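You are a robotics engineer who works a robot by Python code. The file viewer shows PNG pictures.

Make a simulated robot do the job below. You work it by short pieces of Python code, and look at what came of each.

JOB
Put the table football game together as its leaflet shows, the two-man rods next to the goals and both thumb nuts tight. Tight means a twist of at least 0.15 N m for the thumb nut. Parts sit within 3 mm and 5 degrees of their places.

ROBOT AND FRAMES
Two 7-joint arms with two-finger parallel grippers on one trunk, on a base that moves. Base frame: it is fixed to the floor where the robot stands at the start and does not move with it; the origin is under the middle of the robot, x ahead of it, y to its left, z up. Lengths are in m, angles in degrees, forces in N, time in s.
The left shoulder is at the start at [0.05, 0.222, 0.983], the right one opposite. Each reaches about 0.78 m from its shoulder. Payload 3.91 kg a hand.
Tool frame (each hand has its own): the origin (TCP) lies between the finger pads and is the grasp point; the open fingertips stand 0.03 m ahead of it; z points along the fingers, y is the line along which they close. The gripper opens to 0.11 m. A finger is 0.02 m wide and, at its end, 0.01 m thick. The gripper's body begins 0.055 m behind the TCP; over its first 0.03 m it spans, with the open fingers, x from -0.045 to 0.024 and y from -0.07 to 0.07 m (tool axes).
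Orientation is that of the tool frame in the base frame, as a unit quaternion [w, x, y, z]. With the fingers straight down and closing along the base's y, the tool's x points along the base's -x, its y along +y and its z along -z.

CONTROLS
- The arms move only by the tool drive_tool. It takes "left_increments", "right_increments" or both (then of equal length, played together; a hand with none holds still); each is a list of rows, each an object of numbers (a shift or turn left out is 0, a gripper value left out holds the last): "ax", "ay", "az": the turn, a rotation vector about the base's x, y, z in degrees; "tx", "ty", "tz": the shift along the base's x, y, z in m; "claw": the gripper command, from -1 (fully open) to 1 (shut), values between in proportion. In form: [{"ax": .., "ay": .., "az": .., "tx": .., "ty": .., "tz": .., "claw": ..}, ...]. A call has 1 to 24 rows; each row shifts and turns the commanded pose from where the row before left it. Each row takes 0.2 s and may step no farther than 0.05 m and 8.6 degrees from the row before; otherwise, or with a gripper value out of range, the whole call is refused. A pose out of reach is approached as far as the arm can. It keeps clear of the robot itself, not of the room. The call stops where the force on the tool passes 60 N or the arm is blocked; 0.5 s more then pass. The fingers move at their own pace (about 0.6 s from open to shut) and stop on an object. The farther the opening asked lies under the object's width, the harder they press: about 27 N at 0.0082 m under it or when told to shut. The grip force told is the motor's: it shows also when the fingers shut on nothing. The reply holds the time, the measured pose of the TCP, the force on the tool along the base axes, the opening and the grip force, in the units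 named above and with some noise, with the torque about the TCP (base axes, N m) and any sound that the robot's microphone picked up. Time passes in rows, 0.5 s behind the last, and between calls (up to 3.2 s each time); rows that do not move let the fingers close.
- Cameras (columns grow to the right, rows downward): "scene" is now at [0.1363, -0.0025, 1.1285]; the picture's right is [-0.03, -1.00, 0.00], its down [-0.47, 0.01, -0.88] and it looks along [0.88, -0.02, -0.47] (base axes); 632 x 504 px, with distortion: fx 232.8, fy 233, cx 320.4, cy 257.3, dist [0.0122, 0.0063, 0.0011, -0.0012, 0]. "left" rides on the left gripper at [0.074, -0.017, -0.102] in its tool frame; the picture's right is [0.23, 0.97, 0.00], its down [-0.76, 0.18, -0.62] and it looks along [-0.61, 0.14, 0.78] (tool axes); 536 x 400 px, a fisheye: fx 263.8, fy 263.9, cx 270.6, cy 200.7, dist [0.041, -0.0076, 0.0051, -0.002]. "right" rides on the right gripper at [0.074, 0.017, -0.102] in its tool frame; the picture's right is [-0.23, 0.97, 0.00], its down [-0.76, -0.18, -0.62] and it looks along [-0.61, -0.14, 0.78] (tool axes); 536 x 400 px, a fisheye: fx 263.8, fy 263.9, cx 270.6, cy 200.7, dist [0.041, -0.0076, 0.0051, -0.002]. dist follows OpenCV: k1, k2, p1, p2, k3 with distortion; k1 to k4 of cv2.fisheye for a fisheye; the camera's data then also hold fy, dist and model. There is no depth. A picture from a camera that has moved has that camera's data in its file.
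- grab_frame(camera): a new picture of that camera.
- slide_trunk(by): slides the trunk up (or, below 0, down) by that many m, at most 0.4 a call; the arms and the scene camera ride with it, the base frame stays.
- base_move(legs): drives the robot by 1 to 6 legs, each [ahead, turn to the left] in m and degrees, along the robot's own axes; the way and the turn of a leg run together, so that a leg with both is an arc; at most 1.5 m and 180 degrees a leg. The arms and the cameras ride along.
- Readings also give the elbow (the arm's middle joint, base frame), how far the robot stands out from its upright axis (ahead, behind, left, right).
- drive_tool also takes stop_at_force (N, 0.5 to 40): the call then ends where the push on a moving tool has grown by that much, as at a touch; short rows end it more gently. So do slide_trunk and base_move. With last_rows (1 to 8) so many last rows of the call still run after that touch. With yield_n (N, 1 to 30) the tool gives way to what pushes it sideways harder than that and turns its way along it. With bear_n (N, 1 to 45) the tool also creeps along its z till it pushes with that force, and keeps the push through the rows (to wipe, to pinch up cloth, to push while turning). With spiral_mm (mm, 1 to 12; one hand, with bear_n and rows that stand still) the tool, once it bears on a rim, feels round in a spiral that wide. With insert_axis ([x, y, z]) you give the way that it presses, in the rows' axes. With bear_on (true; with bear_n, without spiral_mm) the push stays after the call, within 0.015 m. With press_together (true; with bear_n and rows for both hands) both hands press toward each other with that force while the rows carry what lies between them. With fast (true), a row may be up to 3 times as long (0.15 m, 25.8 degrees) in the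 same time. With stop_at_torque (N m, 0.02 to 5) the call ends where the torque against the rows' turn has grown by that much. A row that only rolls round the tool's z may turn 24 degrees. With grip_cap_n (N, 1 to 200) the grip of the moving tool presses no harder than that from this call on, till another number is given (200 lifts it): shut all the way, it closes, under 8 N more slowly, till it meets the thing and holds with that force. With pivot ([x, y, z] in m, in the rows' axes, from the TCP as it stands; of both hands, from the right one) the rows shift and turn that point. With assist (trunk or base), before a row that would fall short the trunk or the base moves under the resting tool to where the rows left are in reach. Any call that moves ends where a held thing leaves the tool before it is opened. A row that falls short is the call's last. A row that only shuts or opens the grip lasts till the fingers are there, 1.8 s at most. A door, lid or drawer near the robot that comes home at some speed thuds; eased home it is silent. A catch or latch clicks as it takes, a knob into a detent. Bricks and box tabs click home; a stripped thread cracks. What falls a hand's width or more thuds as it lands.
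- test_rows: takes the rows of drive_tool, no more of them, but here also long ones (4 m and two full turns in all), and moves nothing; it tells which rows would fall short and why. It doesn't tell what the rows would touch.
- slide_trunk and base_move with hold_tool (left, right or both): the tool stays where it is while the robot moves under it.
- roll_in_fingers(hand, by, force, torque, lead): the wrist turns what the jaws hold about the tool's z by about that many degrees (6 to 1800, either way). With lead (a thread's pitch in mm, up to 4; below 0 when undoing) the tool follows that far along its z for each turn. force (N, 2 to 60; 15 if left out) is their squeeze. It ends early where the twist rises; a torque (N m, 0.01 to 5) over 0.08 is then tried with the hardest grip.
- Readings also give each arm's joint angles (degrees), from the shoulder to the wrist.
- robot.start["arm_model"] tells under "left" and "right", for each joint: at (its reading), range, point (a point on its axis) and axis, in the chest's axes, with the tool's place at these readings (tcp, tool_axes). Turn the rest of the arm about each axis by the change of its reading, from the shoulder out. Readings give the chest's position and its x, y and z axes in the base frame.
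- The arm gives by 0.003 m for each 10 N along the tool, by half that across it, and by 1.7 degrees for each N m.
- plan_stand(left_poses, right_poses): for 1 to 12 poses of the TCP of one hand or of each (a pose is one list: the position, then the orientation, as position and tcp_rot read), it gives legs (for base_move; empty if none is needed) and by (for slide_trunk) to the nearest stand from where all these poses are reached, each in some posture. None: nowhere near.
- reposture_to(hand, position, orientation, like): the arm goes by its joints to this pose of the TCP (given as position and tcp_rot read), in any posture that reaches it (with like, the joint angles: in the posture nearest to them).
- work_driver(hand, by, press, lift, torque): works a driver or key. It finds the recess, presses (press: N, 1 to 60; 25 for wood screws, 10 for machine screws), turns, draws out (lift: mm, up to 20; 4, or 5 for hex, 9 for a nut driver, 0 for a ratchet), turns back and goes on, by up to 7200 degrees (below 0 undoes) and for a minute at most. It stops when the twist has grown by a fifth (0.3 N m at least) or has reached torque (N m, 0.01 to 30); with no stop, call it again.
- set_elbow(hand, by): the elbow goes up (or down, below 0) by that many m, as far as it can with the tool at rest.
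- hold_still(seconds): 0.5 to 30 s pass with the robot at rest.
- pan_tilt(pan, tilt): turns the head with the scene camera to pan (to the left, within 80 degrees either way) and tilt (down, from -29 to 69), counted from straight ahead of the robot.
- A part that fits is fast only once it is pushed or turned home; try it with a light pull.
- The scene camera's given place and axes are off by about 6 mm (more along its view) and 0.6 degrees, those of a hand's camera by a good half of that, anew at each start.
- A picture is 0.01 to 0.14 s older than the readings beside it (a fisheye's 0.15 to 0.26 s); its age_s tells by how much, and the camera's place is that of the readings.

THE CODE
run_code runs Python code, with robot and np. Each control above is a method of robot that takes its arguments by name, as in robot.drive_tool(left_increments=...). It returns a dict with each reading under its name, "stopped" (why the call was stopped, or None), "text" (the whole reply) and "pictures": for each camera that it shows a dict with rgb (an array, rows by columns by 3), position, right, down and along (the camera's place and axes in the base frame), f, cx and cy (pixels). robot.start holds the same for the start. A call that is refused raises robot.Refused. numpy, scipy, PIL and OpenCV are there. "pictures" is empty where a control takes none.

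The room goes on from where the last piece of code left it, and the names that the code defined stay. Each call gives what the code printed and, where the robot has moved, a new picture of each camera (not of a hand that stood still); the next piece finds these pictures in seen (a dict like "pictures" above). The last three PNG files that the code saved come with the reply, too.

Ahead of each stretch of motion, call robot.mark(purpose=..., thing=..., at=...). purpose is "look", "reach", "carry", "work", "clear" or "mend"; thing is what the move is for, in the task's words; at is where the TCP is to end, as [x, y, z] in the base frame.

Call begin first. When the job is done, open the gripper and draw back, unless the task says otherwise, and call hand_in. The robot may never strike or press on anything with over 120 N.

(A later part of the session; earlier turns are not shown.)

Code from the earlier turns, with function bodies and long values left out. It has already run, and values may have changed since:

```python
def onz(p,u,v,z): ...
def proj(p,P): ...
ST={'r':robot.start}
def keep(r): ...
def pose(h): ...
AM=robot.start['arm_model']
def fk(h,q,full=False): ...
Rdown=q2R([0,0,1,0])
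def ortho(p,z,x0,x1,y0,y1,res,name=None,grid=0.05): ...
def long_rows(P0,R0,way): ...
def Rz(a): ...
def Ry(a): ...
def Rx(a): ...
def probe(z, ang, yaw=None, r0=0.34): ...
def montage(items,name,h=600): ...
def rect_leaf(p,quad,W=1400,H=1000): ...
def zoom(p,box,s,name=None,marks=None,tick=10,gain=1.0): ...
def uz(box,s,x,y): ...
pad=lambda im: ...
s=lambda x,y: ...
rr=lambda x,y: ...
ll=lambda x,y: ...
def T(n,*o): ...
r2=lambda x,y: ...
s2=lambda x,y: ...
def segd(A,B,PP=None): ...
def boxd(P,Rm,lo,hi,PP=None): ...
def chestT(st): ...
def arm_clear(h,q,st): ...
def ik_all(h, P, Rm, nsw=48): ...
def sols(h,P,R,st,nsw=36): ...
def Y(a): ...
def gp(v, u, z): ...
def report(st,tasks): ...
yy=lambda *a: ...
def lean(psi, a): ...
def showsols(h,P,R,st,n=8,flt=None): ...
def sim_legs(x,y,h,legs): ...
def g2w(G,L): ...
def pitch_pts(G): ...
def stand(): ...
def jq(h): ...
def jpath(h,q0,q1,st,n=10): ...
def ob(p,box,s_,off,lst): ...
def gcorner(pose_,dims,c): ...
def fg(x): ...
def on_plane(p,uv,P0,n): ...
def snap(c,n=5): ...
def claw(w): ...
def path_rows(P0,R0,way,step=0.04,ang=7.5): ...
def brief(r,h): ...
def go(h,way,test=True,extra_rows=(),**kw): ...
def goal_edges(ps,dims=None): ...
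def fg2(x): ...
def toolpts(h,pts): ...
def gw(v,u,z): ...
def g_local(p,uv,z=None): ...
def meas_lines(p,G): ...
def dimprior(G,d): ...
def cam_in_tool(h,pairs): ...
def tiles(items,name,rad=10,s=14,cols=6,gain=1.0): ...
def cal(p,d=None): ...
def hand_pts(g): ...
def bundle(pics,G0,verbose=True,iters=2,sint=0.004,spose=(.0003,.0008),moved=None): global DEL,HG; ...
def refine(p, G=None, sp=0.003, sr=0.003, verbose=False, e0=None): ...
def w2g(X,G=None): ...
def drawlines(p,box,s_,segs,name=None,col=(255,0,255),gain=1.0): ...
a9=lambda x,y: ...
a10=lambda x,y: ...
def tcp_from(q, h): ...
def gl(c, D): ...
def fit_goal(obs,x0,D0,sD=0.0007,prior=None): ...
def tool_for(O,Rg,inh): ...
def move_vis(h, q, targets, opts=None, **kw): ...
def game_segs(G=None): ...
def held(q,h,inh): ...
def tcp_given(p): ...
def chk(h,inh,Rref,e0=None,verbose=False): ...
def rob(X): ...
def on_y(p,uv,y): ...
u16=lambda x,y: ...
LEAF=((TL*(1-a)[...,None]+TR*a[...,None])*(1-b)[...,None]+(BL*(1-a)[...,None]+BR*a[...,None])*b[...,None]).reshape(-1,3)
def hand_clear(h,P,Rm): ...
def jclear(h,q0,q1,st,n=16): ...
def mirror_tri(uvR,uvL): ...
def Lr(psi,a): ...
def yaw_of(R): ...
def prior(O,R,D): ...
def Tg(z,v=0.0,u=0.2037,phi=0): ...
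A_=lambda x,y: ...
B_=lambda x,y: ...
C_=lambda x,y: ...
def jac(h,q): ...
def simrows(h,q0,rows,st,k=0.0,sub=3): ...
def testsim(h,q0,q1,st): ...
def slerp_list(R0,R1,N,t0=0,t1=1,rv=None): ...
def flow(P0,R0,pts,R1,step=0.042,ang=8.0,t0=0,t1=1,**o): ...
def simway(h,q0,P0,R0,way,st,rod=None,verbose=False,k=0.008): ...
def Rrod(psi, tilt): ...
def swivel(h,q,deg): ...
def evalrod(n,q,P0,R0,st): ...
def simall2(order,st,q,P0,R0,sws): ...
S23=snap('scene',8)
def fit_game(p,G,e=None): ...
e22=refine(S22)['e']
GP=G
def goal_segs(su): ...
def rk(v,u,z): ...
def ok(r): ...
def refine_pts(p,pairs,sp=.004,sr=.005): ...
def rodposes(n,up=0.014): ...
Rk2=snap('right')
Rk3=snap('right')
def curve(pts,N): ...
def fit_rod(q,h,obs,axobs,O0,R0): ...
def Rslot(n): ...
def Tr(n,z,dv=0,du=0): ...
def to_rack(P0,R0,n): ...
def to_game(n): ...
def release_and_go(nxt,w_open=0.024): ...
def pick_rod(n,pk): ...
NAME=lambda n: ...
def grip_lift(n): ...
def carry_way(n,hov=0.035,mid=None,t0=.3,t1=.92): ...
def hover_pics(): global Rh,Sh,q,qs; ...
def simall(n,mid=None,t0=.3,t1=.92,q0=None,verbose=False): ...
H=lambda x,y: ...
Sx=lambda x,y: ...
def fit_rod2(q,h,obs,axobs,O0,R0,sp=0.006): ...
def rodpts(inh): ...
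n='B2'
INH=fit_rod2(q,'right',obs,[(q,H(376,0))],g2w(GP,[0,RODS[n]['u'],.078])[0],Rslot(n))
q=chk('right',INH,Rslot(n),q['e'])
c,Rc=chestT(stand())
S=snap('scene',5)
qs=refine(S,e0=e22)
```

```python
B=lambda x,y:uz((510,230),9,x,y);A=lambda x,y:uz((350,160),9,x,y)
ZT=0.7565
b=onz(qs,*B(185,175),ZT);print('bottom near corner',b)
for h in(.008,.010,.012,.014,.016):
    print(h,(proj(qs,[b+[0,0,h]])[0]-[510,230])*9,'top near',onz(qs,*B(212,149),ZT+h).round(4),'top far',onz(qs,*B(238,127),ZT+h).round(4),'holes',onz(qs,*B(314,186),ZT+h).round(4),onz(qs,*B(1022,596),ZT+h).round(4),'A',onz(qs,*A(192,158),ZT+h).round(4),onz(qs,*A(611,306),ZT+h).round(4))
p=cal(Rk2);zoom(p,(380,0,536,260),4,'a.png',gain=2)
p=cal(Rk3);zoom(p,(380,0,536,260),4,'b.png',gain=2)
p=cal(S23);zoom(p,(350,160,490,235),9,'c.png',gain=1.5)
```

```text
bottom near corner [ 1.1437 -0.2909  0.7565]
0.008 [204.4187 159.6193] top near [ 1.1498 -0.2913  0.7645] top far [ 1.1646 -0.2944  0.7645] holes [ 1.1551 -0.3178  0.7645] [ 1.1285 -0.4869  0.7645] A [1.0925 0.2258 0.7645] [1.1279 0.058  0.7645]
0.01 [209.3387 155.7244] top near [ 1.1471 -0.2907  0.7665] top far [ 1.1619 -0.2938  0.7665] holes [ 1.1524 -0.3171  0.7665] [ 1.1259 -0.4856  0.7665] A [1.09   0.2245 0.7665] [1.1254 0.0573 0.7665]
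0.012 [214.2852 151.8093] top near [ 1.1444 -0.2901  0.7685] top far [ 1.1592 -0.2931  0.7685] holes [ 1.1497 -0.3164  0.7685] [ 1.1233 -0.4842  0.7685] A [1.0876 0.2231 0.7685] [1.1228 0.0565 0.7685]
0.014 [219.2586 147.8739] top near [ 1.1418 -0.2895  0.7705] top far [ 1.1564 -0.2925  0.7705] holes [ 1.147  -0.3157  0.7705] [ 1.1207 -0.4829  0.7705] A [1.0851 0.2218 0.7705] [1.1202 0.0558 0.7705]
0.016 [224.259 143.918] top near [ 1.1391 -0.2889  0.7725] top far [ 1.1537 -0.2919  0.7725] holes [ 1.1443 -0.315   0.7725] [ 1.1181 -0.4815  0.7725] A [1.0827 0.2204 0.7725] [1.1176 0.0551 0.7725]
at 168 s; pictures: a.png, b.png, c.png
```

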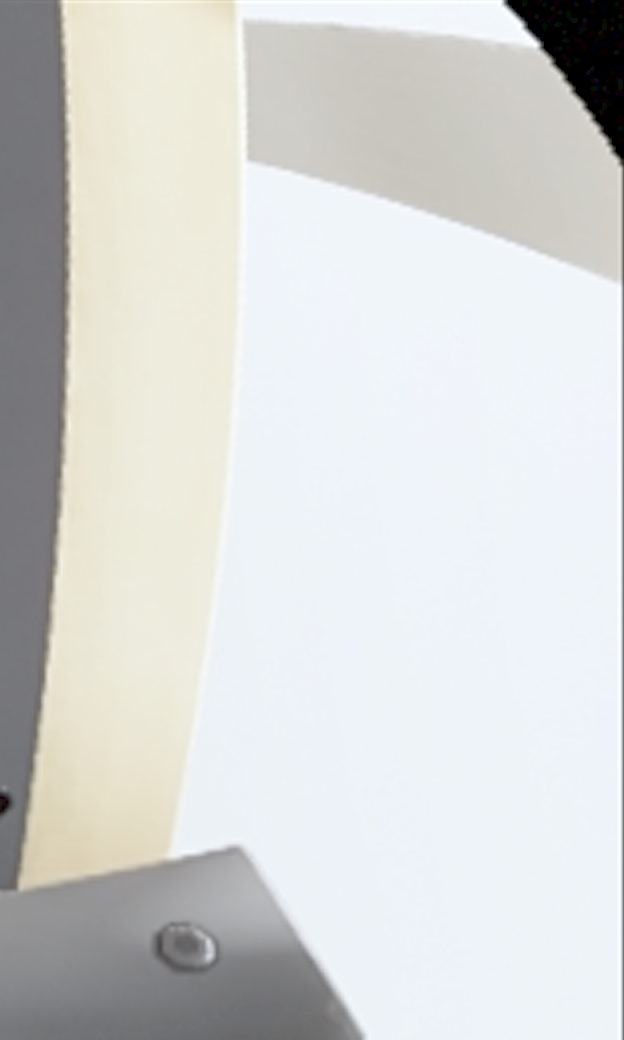

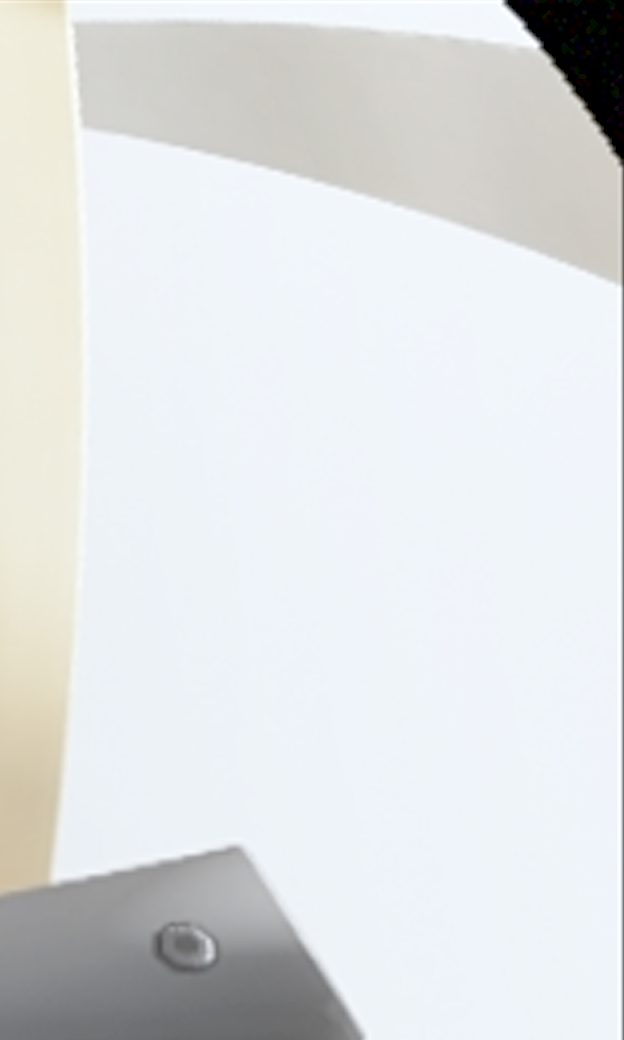

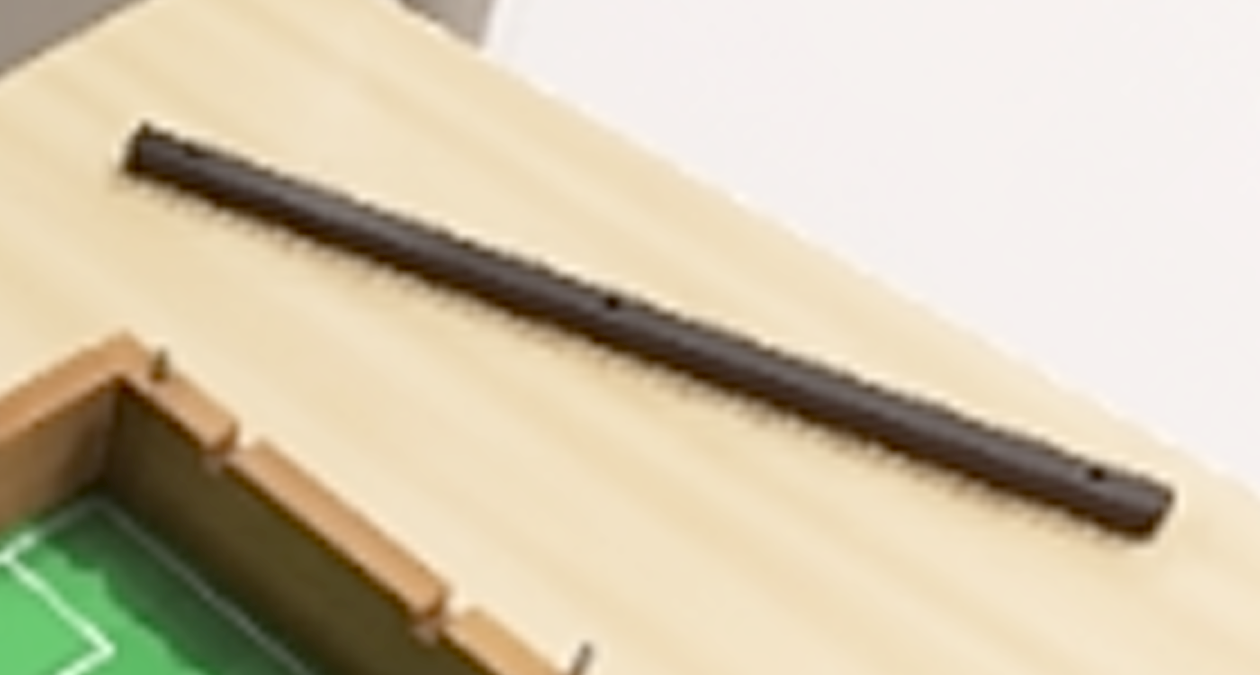

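```python
st=stand()
RB=dict(c=np.array([1.1233,-.4842,ZT]),yaw=np.degrees(np.arctan2(-.3164+.4842,1.1497-1.1233)))
RA=dict(c=np.array([1.1228,.0565,ZT]),yaw=np.degrees(np.arctan2(.2231-.0565,1.0876-1.1228)))
print(RB,RA,GP)
print({k:v for k,v in ST['r'].items() if 'stand' in k or 'out' in k})
def tooldir(xyaw,tilt=0,ln=0): # tool x toward xyaw, tilt about tool x, lean about tool y (wrist toward +x if >0)
    return Rz(xyaw-180)*Rx(tilt)*Ry(-ln)*Rdown
R_=tooldir(RB['yaw'],8,10);print(R_.as_matrix().round(2))
for xy,sg in((RB['yaw'],1),(RB['yaw']-180,-1)):
  for tilt in(0,5,8):
    for s_ in(-.045,.045):
      R_=tooldir(xy,sg*tilt,0);e=Rz(RB['yaw']).apply([1,0,0]);P_=RB['c']+e*s_+[0,0,.002]-R_.apply([0,0,.03])
      print('xy',round(xy),'tilt',tilt,'s',s_,R_.apply([0,0,1]).round(2));showsols('right',P_,R_,st,2,lambda q:q[5]>0)
```

```text
{'c': array([ 1.1233, -0.4842,  0.7565]), 'yaw': np.float64(81.05893743991491)} {'c': array([1.1228, 0.0565, 0.7565]), 'yaw': np.float64(101.93024954851379)} [ 0.7897 -0.0208  0.7697 -9.6875  0.1714  0.0914  0.0277  0.1192  0.049 ]
{"right joints allow a turn about the tool's z of": [230.0, -110.0], 'stands out': [0.411, 0.293, 0.581, 0.531]}
[[ 0.18  0.98  0.11]
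 [ 0.97 -0.15 -0.19]
 [-0.17  0.14 -0.98]]
xy 81 tilt 0 s -0.045 [ 0.  0. -1.]
xy 81 tilt 0 s 0.045 [ 0.  0. -1.]
xy 81 tilt 5 s -0.045 [ 0.09 -0.01 -1.  ]
xy 81 tilt 5 s 0.045 [ 0.09 -0.01 -1.  ]
   m27 a0.062 h0.329 [  55   72 -119   25  -32   53  -88] [ 0.86 -0.4   1.12]
   m33 a0.059 h0.329 [  48   73 -103   25  -43   54  -86] [ 0.86 -0.4   1.11]
xy 81 tilt 8 s -0.045 [ 0.14 -0.02 -0.99]
   m24 a0.052 h0.314 [  38   75 -123   18   -5   52 -104] [ 0.85 -0.42  1.1 ]
   m26 a0.051 h0.314 [  33   75 -108   18  -16   52 -102] [ 0.85 -0.43  1.1 ]
xy 81 tilt 8 s 0.045 [ 0.14 -0.02 -0.99]
   m43 a0.069 h0.317 [  47   78 -100   35  -49   48  -80] [ 0.85 -0.42  1.13]
   m43 a0.063 h0.317 [ 33  78 -76  35 -60  50 -77] [ 0.85 -0.43  1.12]
xy -99 tilt 0 s -0.045 [ 0.  0. -1.]
xy -99 tilt 0 s 0.045 [ 0.  0. -1.]
xy -99 tilt 5 s -0.045 [ 0.09 -0.01 -1.  ]
xy -99 tilt 5 s 0.045 [ 0.09 -0.01 -1.  ]
   m27 a0.062 h0.329 [  55   72 -119   25  -32   53   92] [ 0.86 -0.4   1.12]
   m33 a0.059 h0.329 [  48   73 -103   25  -43   54   94] [ 0.86 -0.4   1.11]
xy -99 tilt 8 s -0.045 [ 0.14 -0.02 -0.99]
   m24 a0.052 h0.314 [  38   75 -123   18   -5   52   76] [ 0.85 -0.42  1.1 ]
   m26 a0.051 h0.314 [  33   75 -108   18  -16   52   78] [ 0.85 -0.43  1.1 ]
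xy -99 tilt 8 s 0.045 [ 0.14 -0.02 -0.99]
   m43 a0.069 h0.317 [  47   78 -100   35  -49   48  100] [ 0.85 -0.42  1.13]
   m43 a0.063 h0.317 [ 33  78 -76  35 -60  50 103] [ 0.85 -0.43  1.12]
at 168 s; pictures: none, as the robot has not moved
```

```python
print('place near');showsols('right',g2w(GP,[-.107,.045,.08])[0],tooldir(GP[3]-90),st,6,lambda q:q[5]>0)
print('place far');showsols('right',g2w(GP,[.107,.045,.08])[0],tooldir(GP[3]-90),st,4,lambda q:q[5]>0)
N2=np.array([.8355,-.401,ZT])
for xy in(-90,-45,0,45,90):
    print('nut2',xy);showsols('right',N2+[0,0,.033],tooldir(xy),st,3)
for dz in (.03,.06):
    print('higher',dz);showsols('right',N2+[0,0,.033],tooldir(0),st[:3]+(st[3]+dz,),3)
```

```text
place near
   m36 a0.087 h0.193 [  83   32 -110  104 -102   68 -130] [ 0.85 -0.17  1.15]
   m26 a0.110 h0.193 [  92   29 -121  104  -96   61 -129] [ 0.84 -0.16  1.18]
   m38 a0.061 h0.193 [  74   34  -99  104 -107   76 -132] [ 0.85 -0.19  1.11]
   m16 a0.130 h0.193 [  99   25 -130  104  -91   53 -128] [ 0.83 -0.14  1.21]
   m31 a0.033 h0.193 [  65   35  -87  104 -113   84 -135] [ 0.84 -0.2   1.08]
   m8 a0.146 h0.193 [ 105   19 -139  104  -84   45 -128] [ 0.81 -0.12  1.24]
place far
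   m7 a0.087 h0.189 [ 39 -14  36  82 147 107 122] [ 0.65 -0.11  0.97]
   m6 a0.170 h0.189 [101 -17 139  82  68  48 104] [ 0.69 -0.03  1.23]
   m4 a0.063 h0.189 [ 36  -8  28  82 156 110 128] [ 0.66 -0.13  0.96]
   m4 a0.107 h0.189 [ 44 -19  45  82 138 103 116] [ 0.63 -0.09  0.99]
nut2 -90
   m19 a0.044 h0.055 [-46 119 -47 118 140  11 -65] [ 0.87 -0.37  1.27]
   m19 a0.043 h0.055 [-46 119 -47 118 -40 -11 115] [ 0.87 -0.37  1.27]
   m26 a0.043 h0.055 [-31 113 -56 118   7  -8  62] [ 0.85 -0.41  1.27]
nut2 -45
   m19 a0.044 h0.055 [ -46  119  -47  118  140   11 -110] [ 0.87 -0.37  1.27]
   m19 a0.043 h0.055 [-46 119 -47 118 -40 -11  70] [ 0.87 -0.37  1.27]
   m26 a0.043 h0.055 [-31 113 -56 118   7  -8  17] [ 0.85 -0.41  1.27]
nut2 0
   m19 a0.043 h0.055 [-46 119 -47 118 -40 -11  25] [ 0.87 -0.37  1.27]
   m26 a0.043 h0.055 [-31 113 -56 118   7  -8 -28] [ 0.85 -0.41  1.27]
   m21 a0.043 h0.055 [149  67 124 118   7  -8 -28] [ 0.85 -0.41  1.27]
nut2 45
   m19 a0.043 h0.055 [-46 119 -47 118 -40 -11 -20] [ 0.87 -0.37  1.27]
   m26 a0.043 h0.055 [-31 113 -56 118   7  -8 -73] [ 0.85 -0.41  1.27]
   m21 a0.043 h0.055 [149  67 124 118   7  -8 -73] [ 0.85 -0.41  1.27]
nut2 90
   m19 a0.044 h0.055 [-46 119 -47 118 140  11 115] [ 0.87 -0.37  1.27]
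   m19 a0.043 h0.055 [-46 119 -47 118 -40 -11 -65] [ 0.87 -0.37  1.27]
   m26 a0.043 h0.055 [ -31  113  -56  118    7   -8 -118] [ 0.85 -0.41  1.27]
higher 0.03
   m18 a0.044 h0.055 [-47 110 -42 113  -9  -9 -11] [ 0.86 -0.4   1.27]
   m31 a0.042 h0.055 [-27 105 -56 113  33 -11 -58] [ 0.85 -0.44  1.27]
   m16 a0.042 h0.055 [153  75 124 113  33 -11 -58] [ 0.85 -0.44  1.27]
higher 0.06
   m36 a0.042 h0.055 [-13  97 -67 108  45 -15 -75] [ 0.84 -0.47  1.26]
   m28 a0.042 h0.055 [ -13   97  -67  108 -135   15  105] [ 0.84 -0.47  1.26]
   m21 a0.039 h0.055 [  53   98 -126  108   55  -22  -92] [ 0.82 -0.5   1.25]
at 168 s; pictures: none, as the robot has not moved
```

```python
for dz in(0,.05,.1):
  s2=st[:3]+(st[3]+dz,);print('dz',dz)
  o=[x for x in sols('right',N2+[0,0,.033],tooldir(0),s2,72) if x[2]>-0.02 and x[4][1]>60 and -100<x[4][0] and abs(x[4][4])<120]
  for x in sorted(o,key=lambda x:x[5][1]): print('   m%d a%.3f h%.3f'%x[1:4],np.round(x[4]).astype(int),x[5].round(2))
```

```text
dz 0
   m7 a-0.017 h0.055 [ 104  133 -139  118   60  -62 -128] [ 0.67 -0.59  1.12]
   m7 a-0.017 h0.055 [ 104  133 -139  118 -120   62   52] [ 0.67 -0.59  1.12]
   m8 a-0.007 h0.055 [ 100  130 -139  118   62  -58 -126] [ 0.68 -0.59  1.14]
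   m8 a-0.007 h0.055 [ 100  130 -139  118 -118   58   54] [ 0.68 -0.59  1.14]
   m8 a0.001 h0.055 [  96  127 -138  118   63  -55 -123] [ 0.69 -0.58  1.15]
   m8 a0.001 h0.055 [  96  127 -138  118 -117   55   57] [ 0.69 -0.58  1.15]
   m10 a0.009 h0.055 [  91  124 -137  118   64  -51 -121] [ 0.71 -0.58  1.17]
   m10 a0.009 h0.055 [  91  124 -137  118 -116   51   59] [ 0.71 -0.58  1.17]
   m12 a0.015 h0.055 [  85  121 -135  118   65  -47 -118] [ 0.72 -0.57  1.18]
   m12 a0.015 h0.055 [  85  121 -135  118 -115   47   62] [ 0.72 -0.57  1.18]
   m14 a0.021 h0.055 [  79  118 -132  118   65  -43 -116] [ 0.74 -0.56  1.2 ]
   m14 a0.021 h0.055 [  79  118 -132  118 -115   43   64] [ 0.74 -0.56  1.2 ]
   m18 a0.025 h0.055 [  72  115 -129  118   66  -39 -113] [ 0.75 -0.55  1.21]
   m18 a0.025 h0.055 [  72  115 -129  118 -114   39   67] [ 0.75 -0.55  1.21]
   m23 a0.029 h0.055 [  64  113 -124  118   66  -35 -110] [ 0.76 -0.54  1.22]
   m23 a0.029 h0.055 [  64  113 -124  118 -114   35   70] [ 0.76 -0.54  1.22]
   m26 a0.032 h0.055 [  54  111 -117  118   65  -31 -107] [ 0.78 -0.53  1.23]
   m26 a0.032 h0.055 [  54  111 -117  118 -115   31   73] [ 0.78 -0.53  1.23]
   m26 a0.035 h0.055 [  42  109 -109  118   65  -27 -103] [ 0.79 -0.52  1.24]
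   m26 a0.035 h0.055 [  42  109 -109  118 -115   27   77] [ 0.79 -0.52  1.24]
   m26 a0.037 h0.055 [  30  108 -100  118   63  -23  -98] [ 0.8  -0.5   1.25]
   m26 a0.037 h0.055 [  30  108 -100  118 -117   23   82] [ 0.8  -0.5   1.25]
   m26 a0.039 h0.055 [ 16 108 -89 118  60 -19 -93] [ 0.81 -0.49  1.25]
   m26 a0.038 h0.055 [  16  108  -89  118 -120   19   87] [ 0.81 -0.49  1.25]
   m26 a0.040 h0.055 [  2 108 -79 118  55 -16 -85] [ 0.82 -0.47  1.26]
   m0 a0.041 h0.055 [170  71 110 118  47 -12 -74] [ 0.83 -0.45  1.26]
   m26 a0.041 h0.055 [-10 109 -70 118  47 -12 -74] [ 0.83 -0.45  1.26]
   m11 a0.042 h0.055 [158  69 118 118  32  -9 -56] [ 0.84 -0.43  1.27]
   m26 a0.042 h0.055 [-22 111 -62 118  32  -9 -56] [ 0.84 -0.43  1.27]
   m21 a0.043 h0.055 [149  67 124 118   7  -8 -28] [ 0.85 -0.41  1.27]
   m26 a0.043 h0.055 [-31 113 -56 118   7  -8 -28] [ 0.85 -0.41  1.27]
   m17 a0.043 h0.055 [141  64 129 118 -20  -8   2] [ 0.86 -0.39  1.27]
   m26 a0.043 h0.055 [-39 116 -51 118 -20  -8   2] [ 0.86 -0.39  1.27]
   m14 a0.043 h0.055 [134  61 133 118 -40 -11  25] [ 0.87 -0.37  1.27]
   m19 a0.043 h0.055 [-46 119 -47 118 -40 -11  25] [ 0.87 -0.37  1.27]
   m13 a0.044 h0.055 [-52 121 -45 118 -52 -14  39] [ 0.87 -0.35  1.26]
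   m8 a0.044 h0.055 [-58 124 -43 118 -58 -17  48] [ 0.87 -0.33  1.26]
   m3 a0.044 h0.055 [-63 128 -42 118 -62 -21  55] [ 0.88 -0.31  1.25]
   m3 a0.044 h0.055 [ -63  128  -42  118  118   21 -125] [ 0.88 -0.31  1.25]
dz 0.05
   m4 a0.034 h0.055 [  77  105 -142  110   60  -30 -104] [ 0.79 -0.53  1.24]
   m12 a0.037 h0.055 [  66  102 -134  110   58  -26  -99] [ 0.8  -0.51  1.24]
   m26 a0.039 h0.055 [  49  100 -121  110   56  -22  -93] [ 0.81 -0.5   1.25]
   m34 a0.040 h0.055 [ 24  98 -99 110  53 -19 -87] [ 0.82 -0.48  1.26]
   m34 a0.041 h0.055 [ -4  98 -74 110  47 -16 -78] [ 0.84 -0.47  1.26]
   m16 a0.042 h0.055 [154  80 125 110  38 -13 -66] [ 0.84 -0.45  1.26]
   m34 a0.042 h0.055 [-26 100 -55 110  38 -13 -66] [ 0.84 -0.45  1.26]
   m10 a0.043 h0.055 [138  77 137 110  24 -11 -48] [ 0.85 -0.43  1.27]
   m24 a0.043 h0.055 [-42 103 -43 110  24 -11 -48] [ 0.85 -0.43  1.27]
   m3 a0.044 h0.055 [128  74 144 110   5 -10 -26] [ 0.86 -0.42  1.27]
   m13 a0.044 h0.055 [-52 106 -36 110   5 -10 -26] [ 0.86 -0.42  1.27]
   m6 a0.044 h0.055 [-59 109 -32 110 -16 -10  -2] [ 0.87 -0.4   1.27]
   m0 a0.044 h0.055 [-65 113 -30 110 -32 -12  17] [ 0.87 -0.38  1.26]
dz 0.1
   m2 a0.020 h0.055 [ -63   61   10  100   57  -41 -119] [ 0.73 -0.55  1.2 ]
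   m1 a0.025 h0.055 [ -64   64    8  100   57  -38 -115] [ 0.75 -0.55  1.21]
   m0 a0.029 h0.055 [ -66   68    6  100   58  -35 -112] [ 0.76 -0.54  1.22]
   m1 a0.039 h0.055 [-65  83  -8 100  54 -22 -93] [ 0.81 -0.5   1.25]
   m12 a0.040 h0.055 [-54  87 -22 100  50 -19 -86] [ 0.83 -0.48  1.26]
   m24 a0.042 h0.055 [  44   88 -123  100   45  -16  -77] [ 0.84 -0.47  1.26]
at 168 s; pictures: none, as the robot has not moved
```

```python
def railgrasp(RL,s_,tilt,ln,clear=0.001,w=0.024):
    R_=tooldir(RL['yaw'],tilt,ln);e=Rz(RL['yaw']).apply([1,0,0])
    low=min(R_.apply([x,y,0])[2] for x in(-.009,.009) for y in(-w/2-.01,w/2+.01))
    tip=RL['c']+e*s_+[0,0,clear-low]
    # keep the finger mid-plane through the rail's mid height
    z=R_.apply([0,0,1]);tip=tip+z*0;tip[:2]+=(z[:2]*((RL['c'][2]+.008-tip[2])/abs(z[2])))
    return tip-R_.apply([0,0,.03]),R_,-low
sh=np.array([.585,-.307,1.186])
for s_,tilt,ln in[(-.02,6,0),(-.02,6,10),(-.02,4,10),(-.02,5,15),(0,4,0),(0,5,0),(0,4,10),(-.02,8,0),(-.015,5,8)]:
    P_,R_,low=railgrasp(RB,s_,tilt,ln)
    o=[x for x in sols('right',P_,R_,st) if x[4][5]>0]
    t=robot.test_rows(right_increments=[dict(zip(('tx','ty','tz','ax','ay','az'),map(float,np.r_[d_,r_]))) for d_,r_ in [([0,0,.1],[0,0,0]),(P_+[0,0,.16]-pose('right')[0]-[0,0,.1],(R_*pose('right')[1].inv()).as_rotvec(degrees=True)),([0,0,-.16],[0,0,0])]])['text']
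    print(s_,tilt,ln,'tipc %.1f'%(low*1e3),o[0][4].round() if o else None,'%.3f'%o[0][2] if o else '',t[:260])
```

```text
-0.02 6 0 tipc 2.3 [  42.   72. -125.   15.   -8.   56. -101.] 0.048 every row is in reach
-0.02 6 10 tipc 3.9 [  50.   74. -117.   25.  -41.   52.  -84.] 0.061 every row is in reach
-0.02 4 10 tipc 3.1 None  every row is in reach
-0.02 5 15 tipc 4.2 [  50.   71. -117.   20.  -46.   56.  -80.] 0.054 every row is in reach
0 4 0 tipc 1.5 None  every row is in reach
0 5 0 tipc 1.9 [  46.   71. -127.   15.  -10.   57.  -98.] 0.049 every row is in reach
0 4 10 tipc 3.1 [  49.   69. -117.   16.  -38.   58.  -85.] 0.049 every row is in reach
-0.02 8 0 tipc 3.1 [  44.   78. -113.   27.  -24.   49.  -96.] 0.065 every row is in reach
-0.015 5 8 tipc 3.2 [  47.   72. -116.   19.  -35.   55.  -88.] 0.054 every row is in reach
at 168 s; pictures: scene
```

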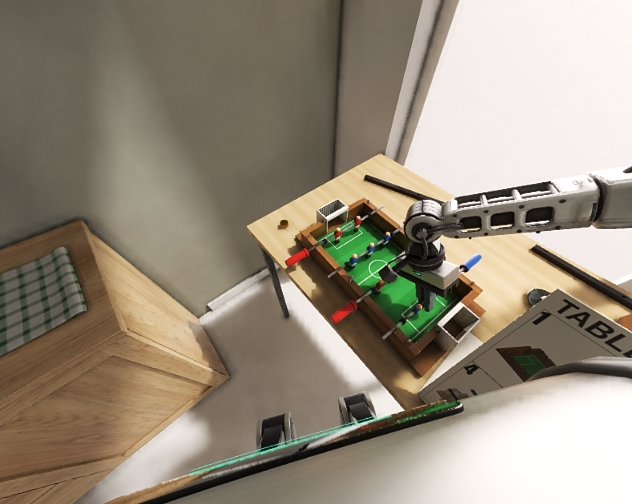

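```python
Pg,Rg_,low=railgrasp(RB,0,6,0,w=.026);pre=Pg+[0,0,.075]
P0,R0=pose('right');up=P0-R0.apply([0,0,.06])
q1=simrows('right',jq('right'),[dict(zip(('tx','ty','tz'),up-P0))],st,0.008)[-1]
w=flow(up,R0,[np.array([.85,-.17,.925]),np.array([1.0,-.28,.93]),np.array([1.10,-.44,.90]),pre],Rg_,step=.044,t0=0,t1=.9)
q2=simway('right',q1,up,R0,w,st,verbose=True);simway('right',q2,pre,Rg_,[(Pg,Rg_,{})],st)
```

```text
rows 13 arm 0.093@0 hand 0.087 rod 9.000 jm 21(j6) dq 19 err 0.002 end [  81.   90. -123.   42.  -58.   58.  -81.]
    [  84.   64. -105.  115.  -90.   93.  -56.] [0.093 0.094]
    [  87.   72. -104.  114.  -89.   94.  -55.] [0.1   0.087]
    [  88.   78. -103.  112.  -91.   94.  -57.] [0.102 0.089]
    [  88.   83. -103.  108.  -92.   93.  -58.] [0.103 0.105]
    [  89.   87. -102.  103.  -93.   91.  -59.] [0.103 0.128]
    [  89.   90. -101.   98.  -93.   89.  -60.] [0.103 0.156]
    [  89.   93. -101.   93.  -93.   86.  -61.] [0.103 0.184]
    [  88.   96. -101.   87.  -93.   83.  -61.] [0.104 0.211]
    [  88.   98. -102.   81.  -91.   79.  -62.] [0.104 0.236]
    [  87.   99. -103.   75.  -89.   74.  -62.] [0.104 0.259]
    [  86.  100. -106.   67.  -85.   69.  -63.] [0.103 0.281]
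    [  86.   97. -111.   57.  -77.   63.  -68.] [0.102 0.301]
    [  81.   90. -123.   42.  -58.   58.  -81.] [0.098 0.321]
rows 2 arm 0.059@1 hand 0.323 rod 9.000 jm 18(j3) dq 21 err 0.002 end [  50.   74. -126.   21.  -16.   53.  -97.]
at 168 s; pictures: none, as the robot has not moved
```

```python
robot.mark(purpose='clear',thing='rod (in its notches)',at=up.tolist())
ok(go('right',[(P0,R0,dict(claw=claw(.026),n=2)),(P0-R0.apply([0,0,0.02]),R0,dict(n=1)),(up,R0,dict(n=1))]))
robot.mark(purpose='reach',thing='rail',at=Pg.tolist())
w=flow(*pose('right'),[np.array([.85,-.17,.925]),np.array([1.0,-.28,.93]),np.array([1.10,-.44,.90]),pre],Rg_,step=.04,t0=0,t1=.9)
ok(go('right',w))
Rr=cal(snap('right'));e=Rz(RB['yaw']).apply([1,0,0]);f_=Rz(RB['yaw']).apply([0,1,0])
zoom(Rr,(130,0,430,260),4,'a.png',marks=proj(Rr,[RB['c']+[0,0,.012]+e*a+f_*b for a in(-.04,0,.04,.08,.12) for b in(-.008,0,.008)]),gain=1.4)
S=snap('scene');qs=refine(S,e0=e22);zoom(qs,(270,180,490,390),6,'b.png',gain=1.2)
```

```text
right P [ 0.7693 -0.123   0.8765] F [0.0, -0.2, 0.1] M [0.0, 0.01, 0.02] w 0.0262 gf 0.0 
  q [80.5, 56.7, -106.1, 112.8, -90.3, 91.5, -56.7] el [0.8826, -0.2944, 1.1491] clr 0.084 0.104 stopped: None t 169.9 chest z 1.186
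  >> stops so far: 2
  err mm [-0.3  1.   0.6] deg [-0.08  0.38 -0.43]
right P [ 1.1213 -0.485   0.865 ] F [-0.3, -0.1, -0.2] M [-0.03, -0.03, 0.01] w 0.0262 gf 0.2 
  q [73.7, 90.9, -114.5, 42.5, -58.5, 58.2, -80.7] el [0.839, -0.4655, 1.1696] clr 0.095 0.321 stopped: None t 173.2 chest z 1.1825
  >> stops so far: 2
  err mm [ 0.6 -1.2  0.3] deg [-0.1   0.07  0.16]
at 173 s; pictures: scene, right, a.png, b.png
```

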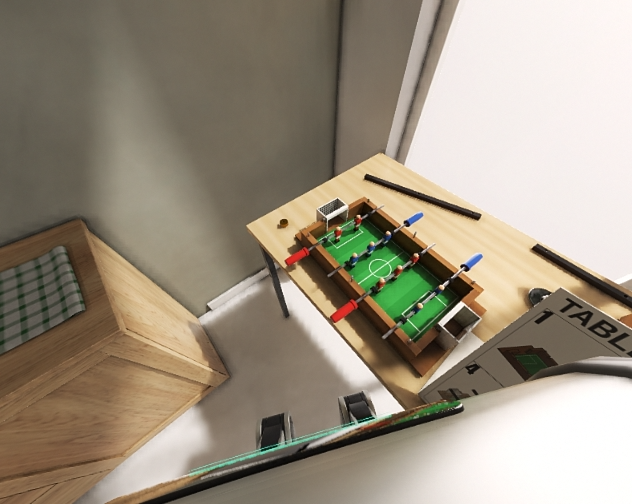

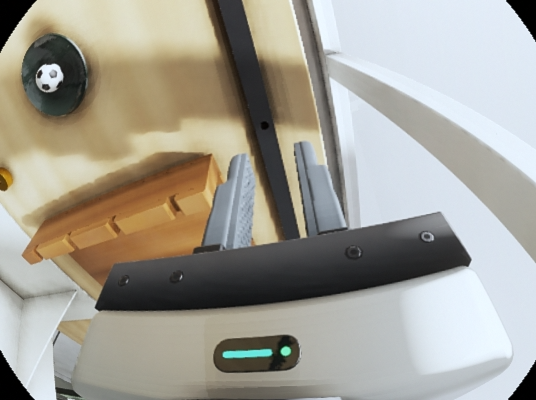

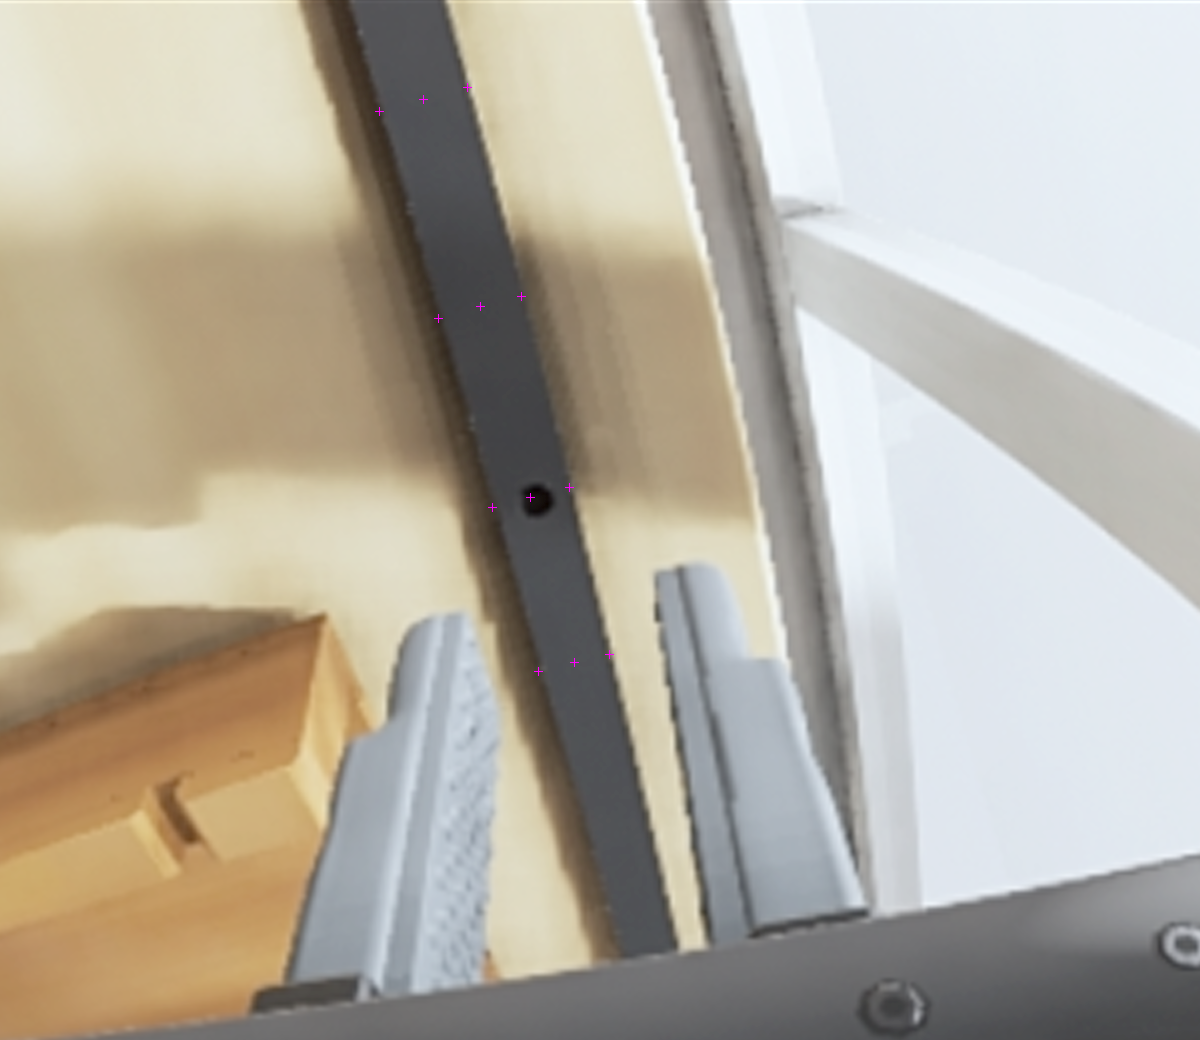

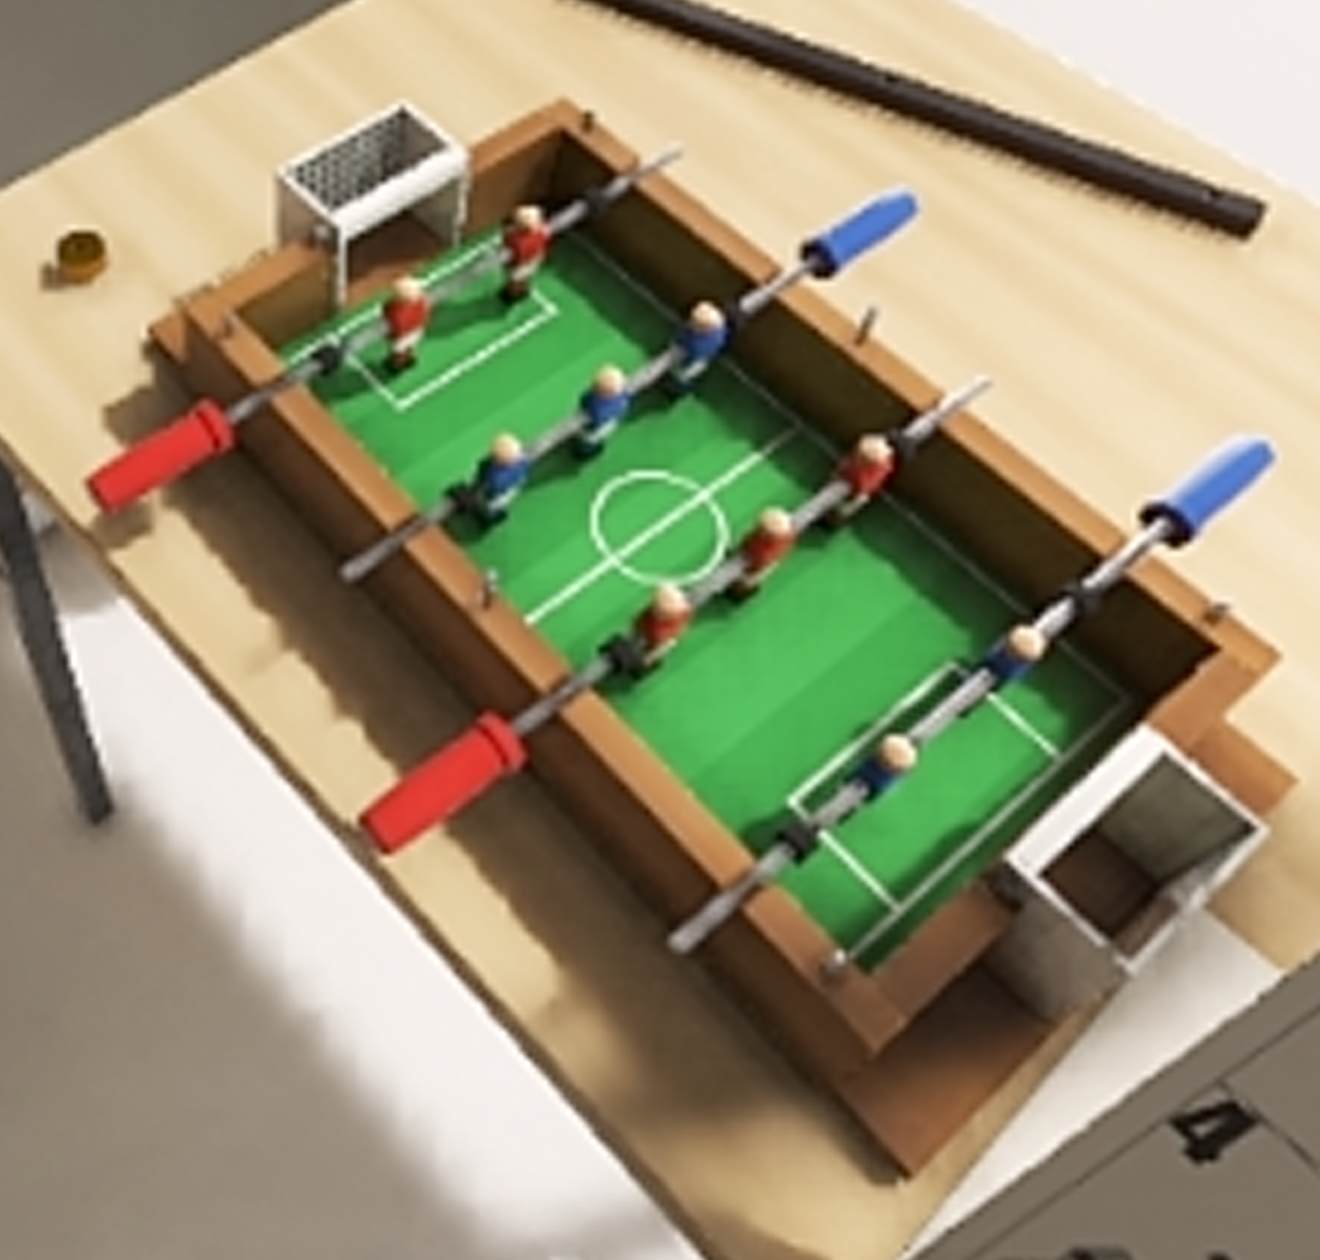

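```python
hB=onz(Rr,*H(536,500),ZT+.012);print(hB)
edges=[[onz(Rr,*H(*a),ZT+.012) for a in pr] for pr in[[(350,0),(446,0)],[(618,950),(677,945)]]]
m0,m1=[(a+b)/2 for a,b in edges];print('yaw',np.degrees(np.arctan2(*(m0-m1)[[1,0]])),[abs((a-b)@f_) for a,b in edges])
RB['c']=np.r_[hB[:2],ZT];RB['yaw']=np.degrees(np.arctan2(*(m0-m1)[[1,0]]))
Pg,Rg_,low=railgrasp(RB,0,6,0,w=.026)
ok(move_vis('right',Rr,[(Pg+[0,0,.018],Rg_)],[dict(n=3)]))
Rr2=cal(snap('right'));e=Rz(RB['yaw']).apply([1,0,0]);f_=Rz(RB['yaw']).apply([0,1,0])
zoom(Rr2,(130,0,430,260),4,'a.png',marks=proj(Rr2,[RB['c']+[0,0,.012]+e*a+f_*b for a in(-.04,0,.04,.08,.12) for b in(-.008,0,.008)]),gain=1.4)
```

```text
[ 1.1241 -0.4853  0.7685]
yaw 81.04751519977009 [np.float64(0.015796714462359907), np.float64(0.016006557275904075)]
right P [ 1.12   -0.4861  0.8091] F [0.8, -0.6, 0.6] M [0.04, 0.0, 0.01] w 0.0262 gf 0.1 
  q [56.5, 80.4, -120.3, 30.8, -31.8, 51.6, -91.3] el [0.8551, -0.4251, 1.1356] clr 0.074 0.322 stopped: None t 174.2 chest z 1.1825
  >> stops so far: 2
  err mm [-0.8  0.2  0.9] deg [ 0.09  0.11 -0.07]
at 174 s; pictures: scene, right, a.png
```

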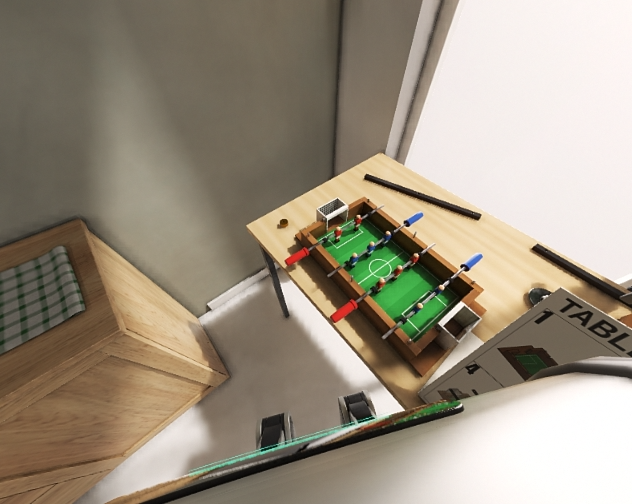

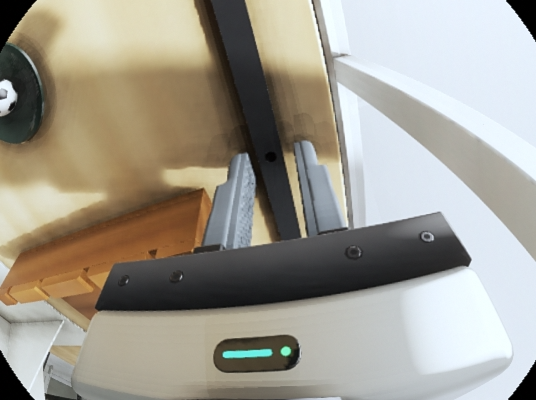

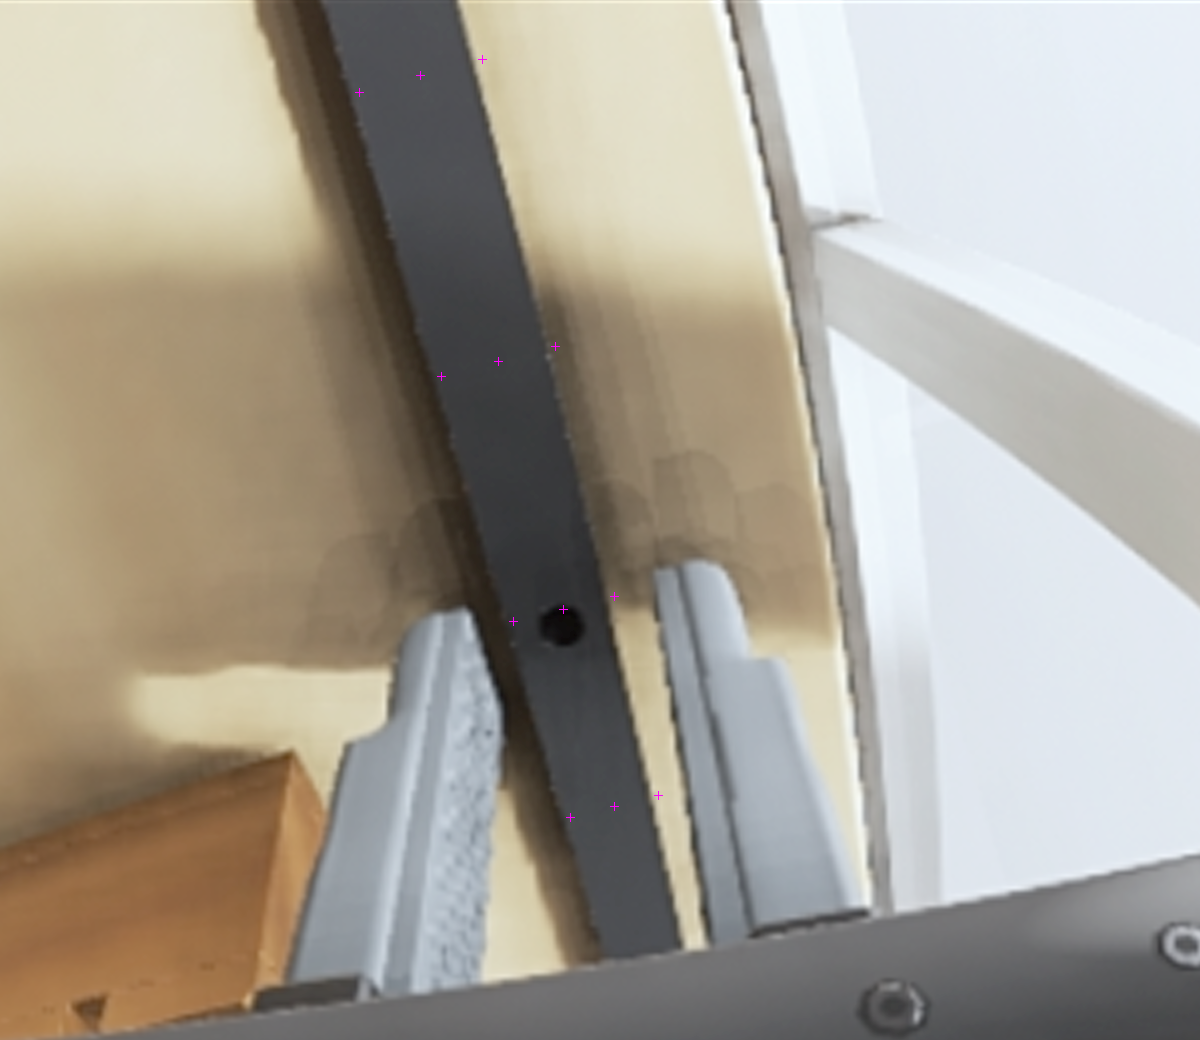

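```python
hB=onz(Rr2,*H(561,625),ZT+.012);print(hB)
RB['c']=np.r_[hB[:2],ZT];Pg,Rg_,low=railgrasp(RB,0,6,0,w=.026)
r=move_vis('right',Rr2,[(Pg+[0,0,.003],Rg_),(Pg-[0,0,.005],Rg_)],[dict(n=3),dict(n=4)],stop_at_force=3)
print(Pg)
Rr3=cal(snap('right'));zoom(Rr3,(130,0,430,260),4,'a.png',gain=1.4)
```

```text
[ 1.1227 -0.4878  0.7685]
right P [ 1.121  -0.4874  0.792 ] F [-0.3, 1.0, 0.4] M [0.01, 0.01, -0.03] w 0.026 gf 0.1 
  q [49.1, 77.0, -118.5, 25.9, -24.3, 51.4, -94.9] el [0.8531, -0.4189, 1.1176] clr 0.063 0.322 stopped: stopped in row 6 (right hand): the force on the tool changed by as much as was asked; the commanded pose now lies on the row's line, as far along as the tool got t 175.8 chest z 1.1824
  >> stops so far: 2
  >> stopped in row 6 (right hand): the force on the tool changed by as much as was asked; the commanded pose now lies on the row's line, as far along as the tool got
  err mm [ 1.7 -0.2  6.6] deg [ 0.08 -0.12  0.05]
[ 1.1201 -0.4874  0.7897]
at 176 s; pictures: scene, right, a.png
```

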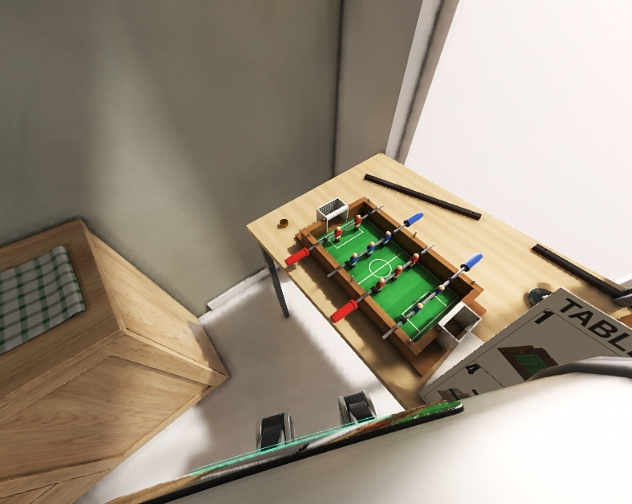

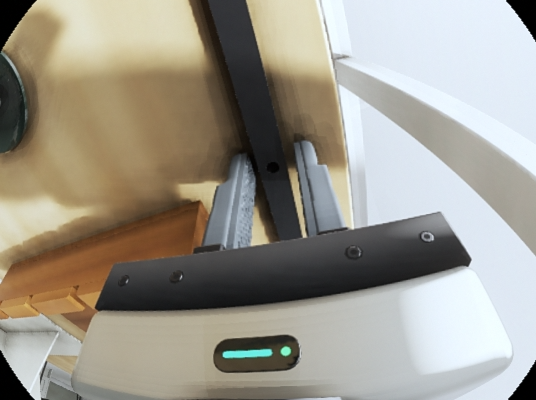

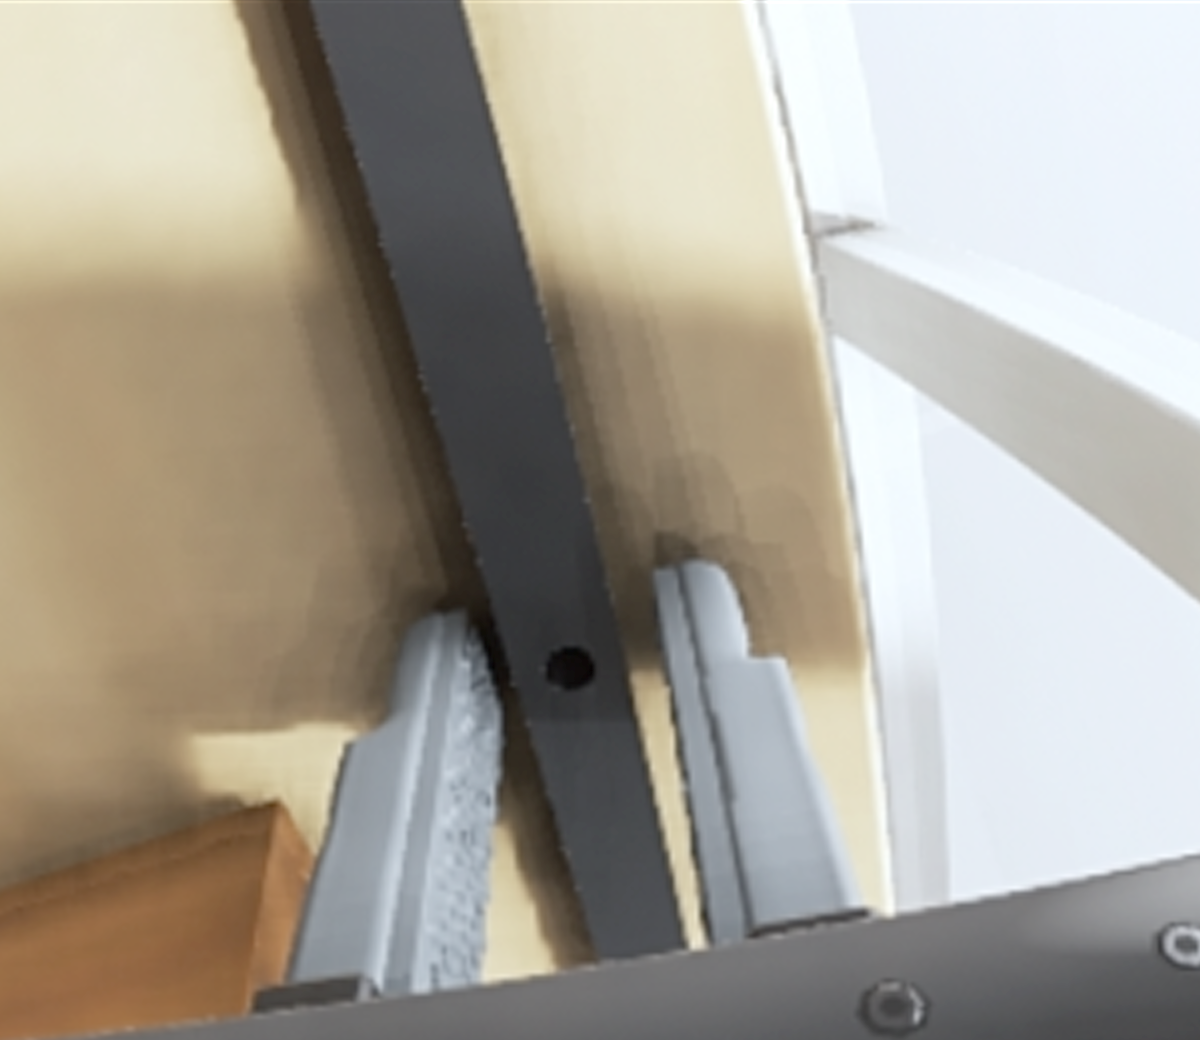

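```python
Pn=g2w(GP,[-.107,0,.081])[0]
robot.mark(purpose='carry',thing='rail',at=Pn.tolist())
r=ok(robot.drive_tool(right_increments=[dict(claw=1.0),{},dict(tz=0.008),dict(tz=0.016),dict(tz=0.025),dict(tz=0.03)]));brief(r,'right')
Rr4=cal(snap('right',4));zoom(Rr4,(130,0,430,260),4,'a.png',gain=1.4)
S=snap('scene');qs=refine(S,e0=e22);zoom(qs,(480,180,632,330),7,'b.png',gain=1.4)
```

```text
right P [ 1.1202 -0.4884  0.8706] F [-0.1, -0.1, -1.1] M [0.03, -0.03, 0.01] w 0.0158 gf 26.9 
  q [73.0, 92.9, -111.5, 44.9, -60.9, 58.4, -79.7] el [0.8337, -0.4718, 1.1751] clr 0.097 0.317 stopped: None t 177.8 chest z 1.1824
  >> stops so far: 2
at 178 s; pictures: scene, right, a.png, b.png
```

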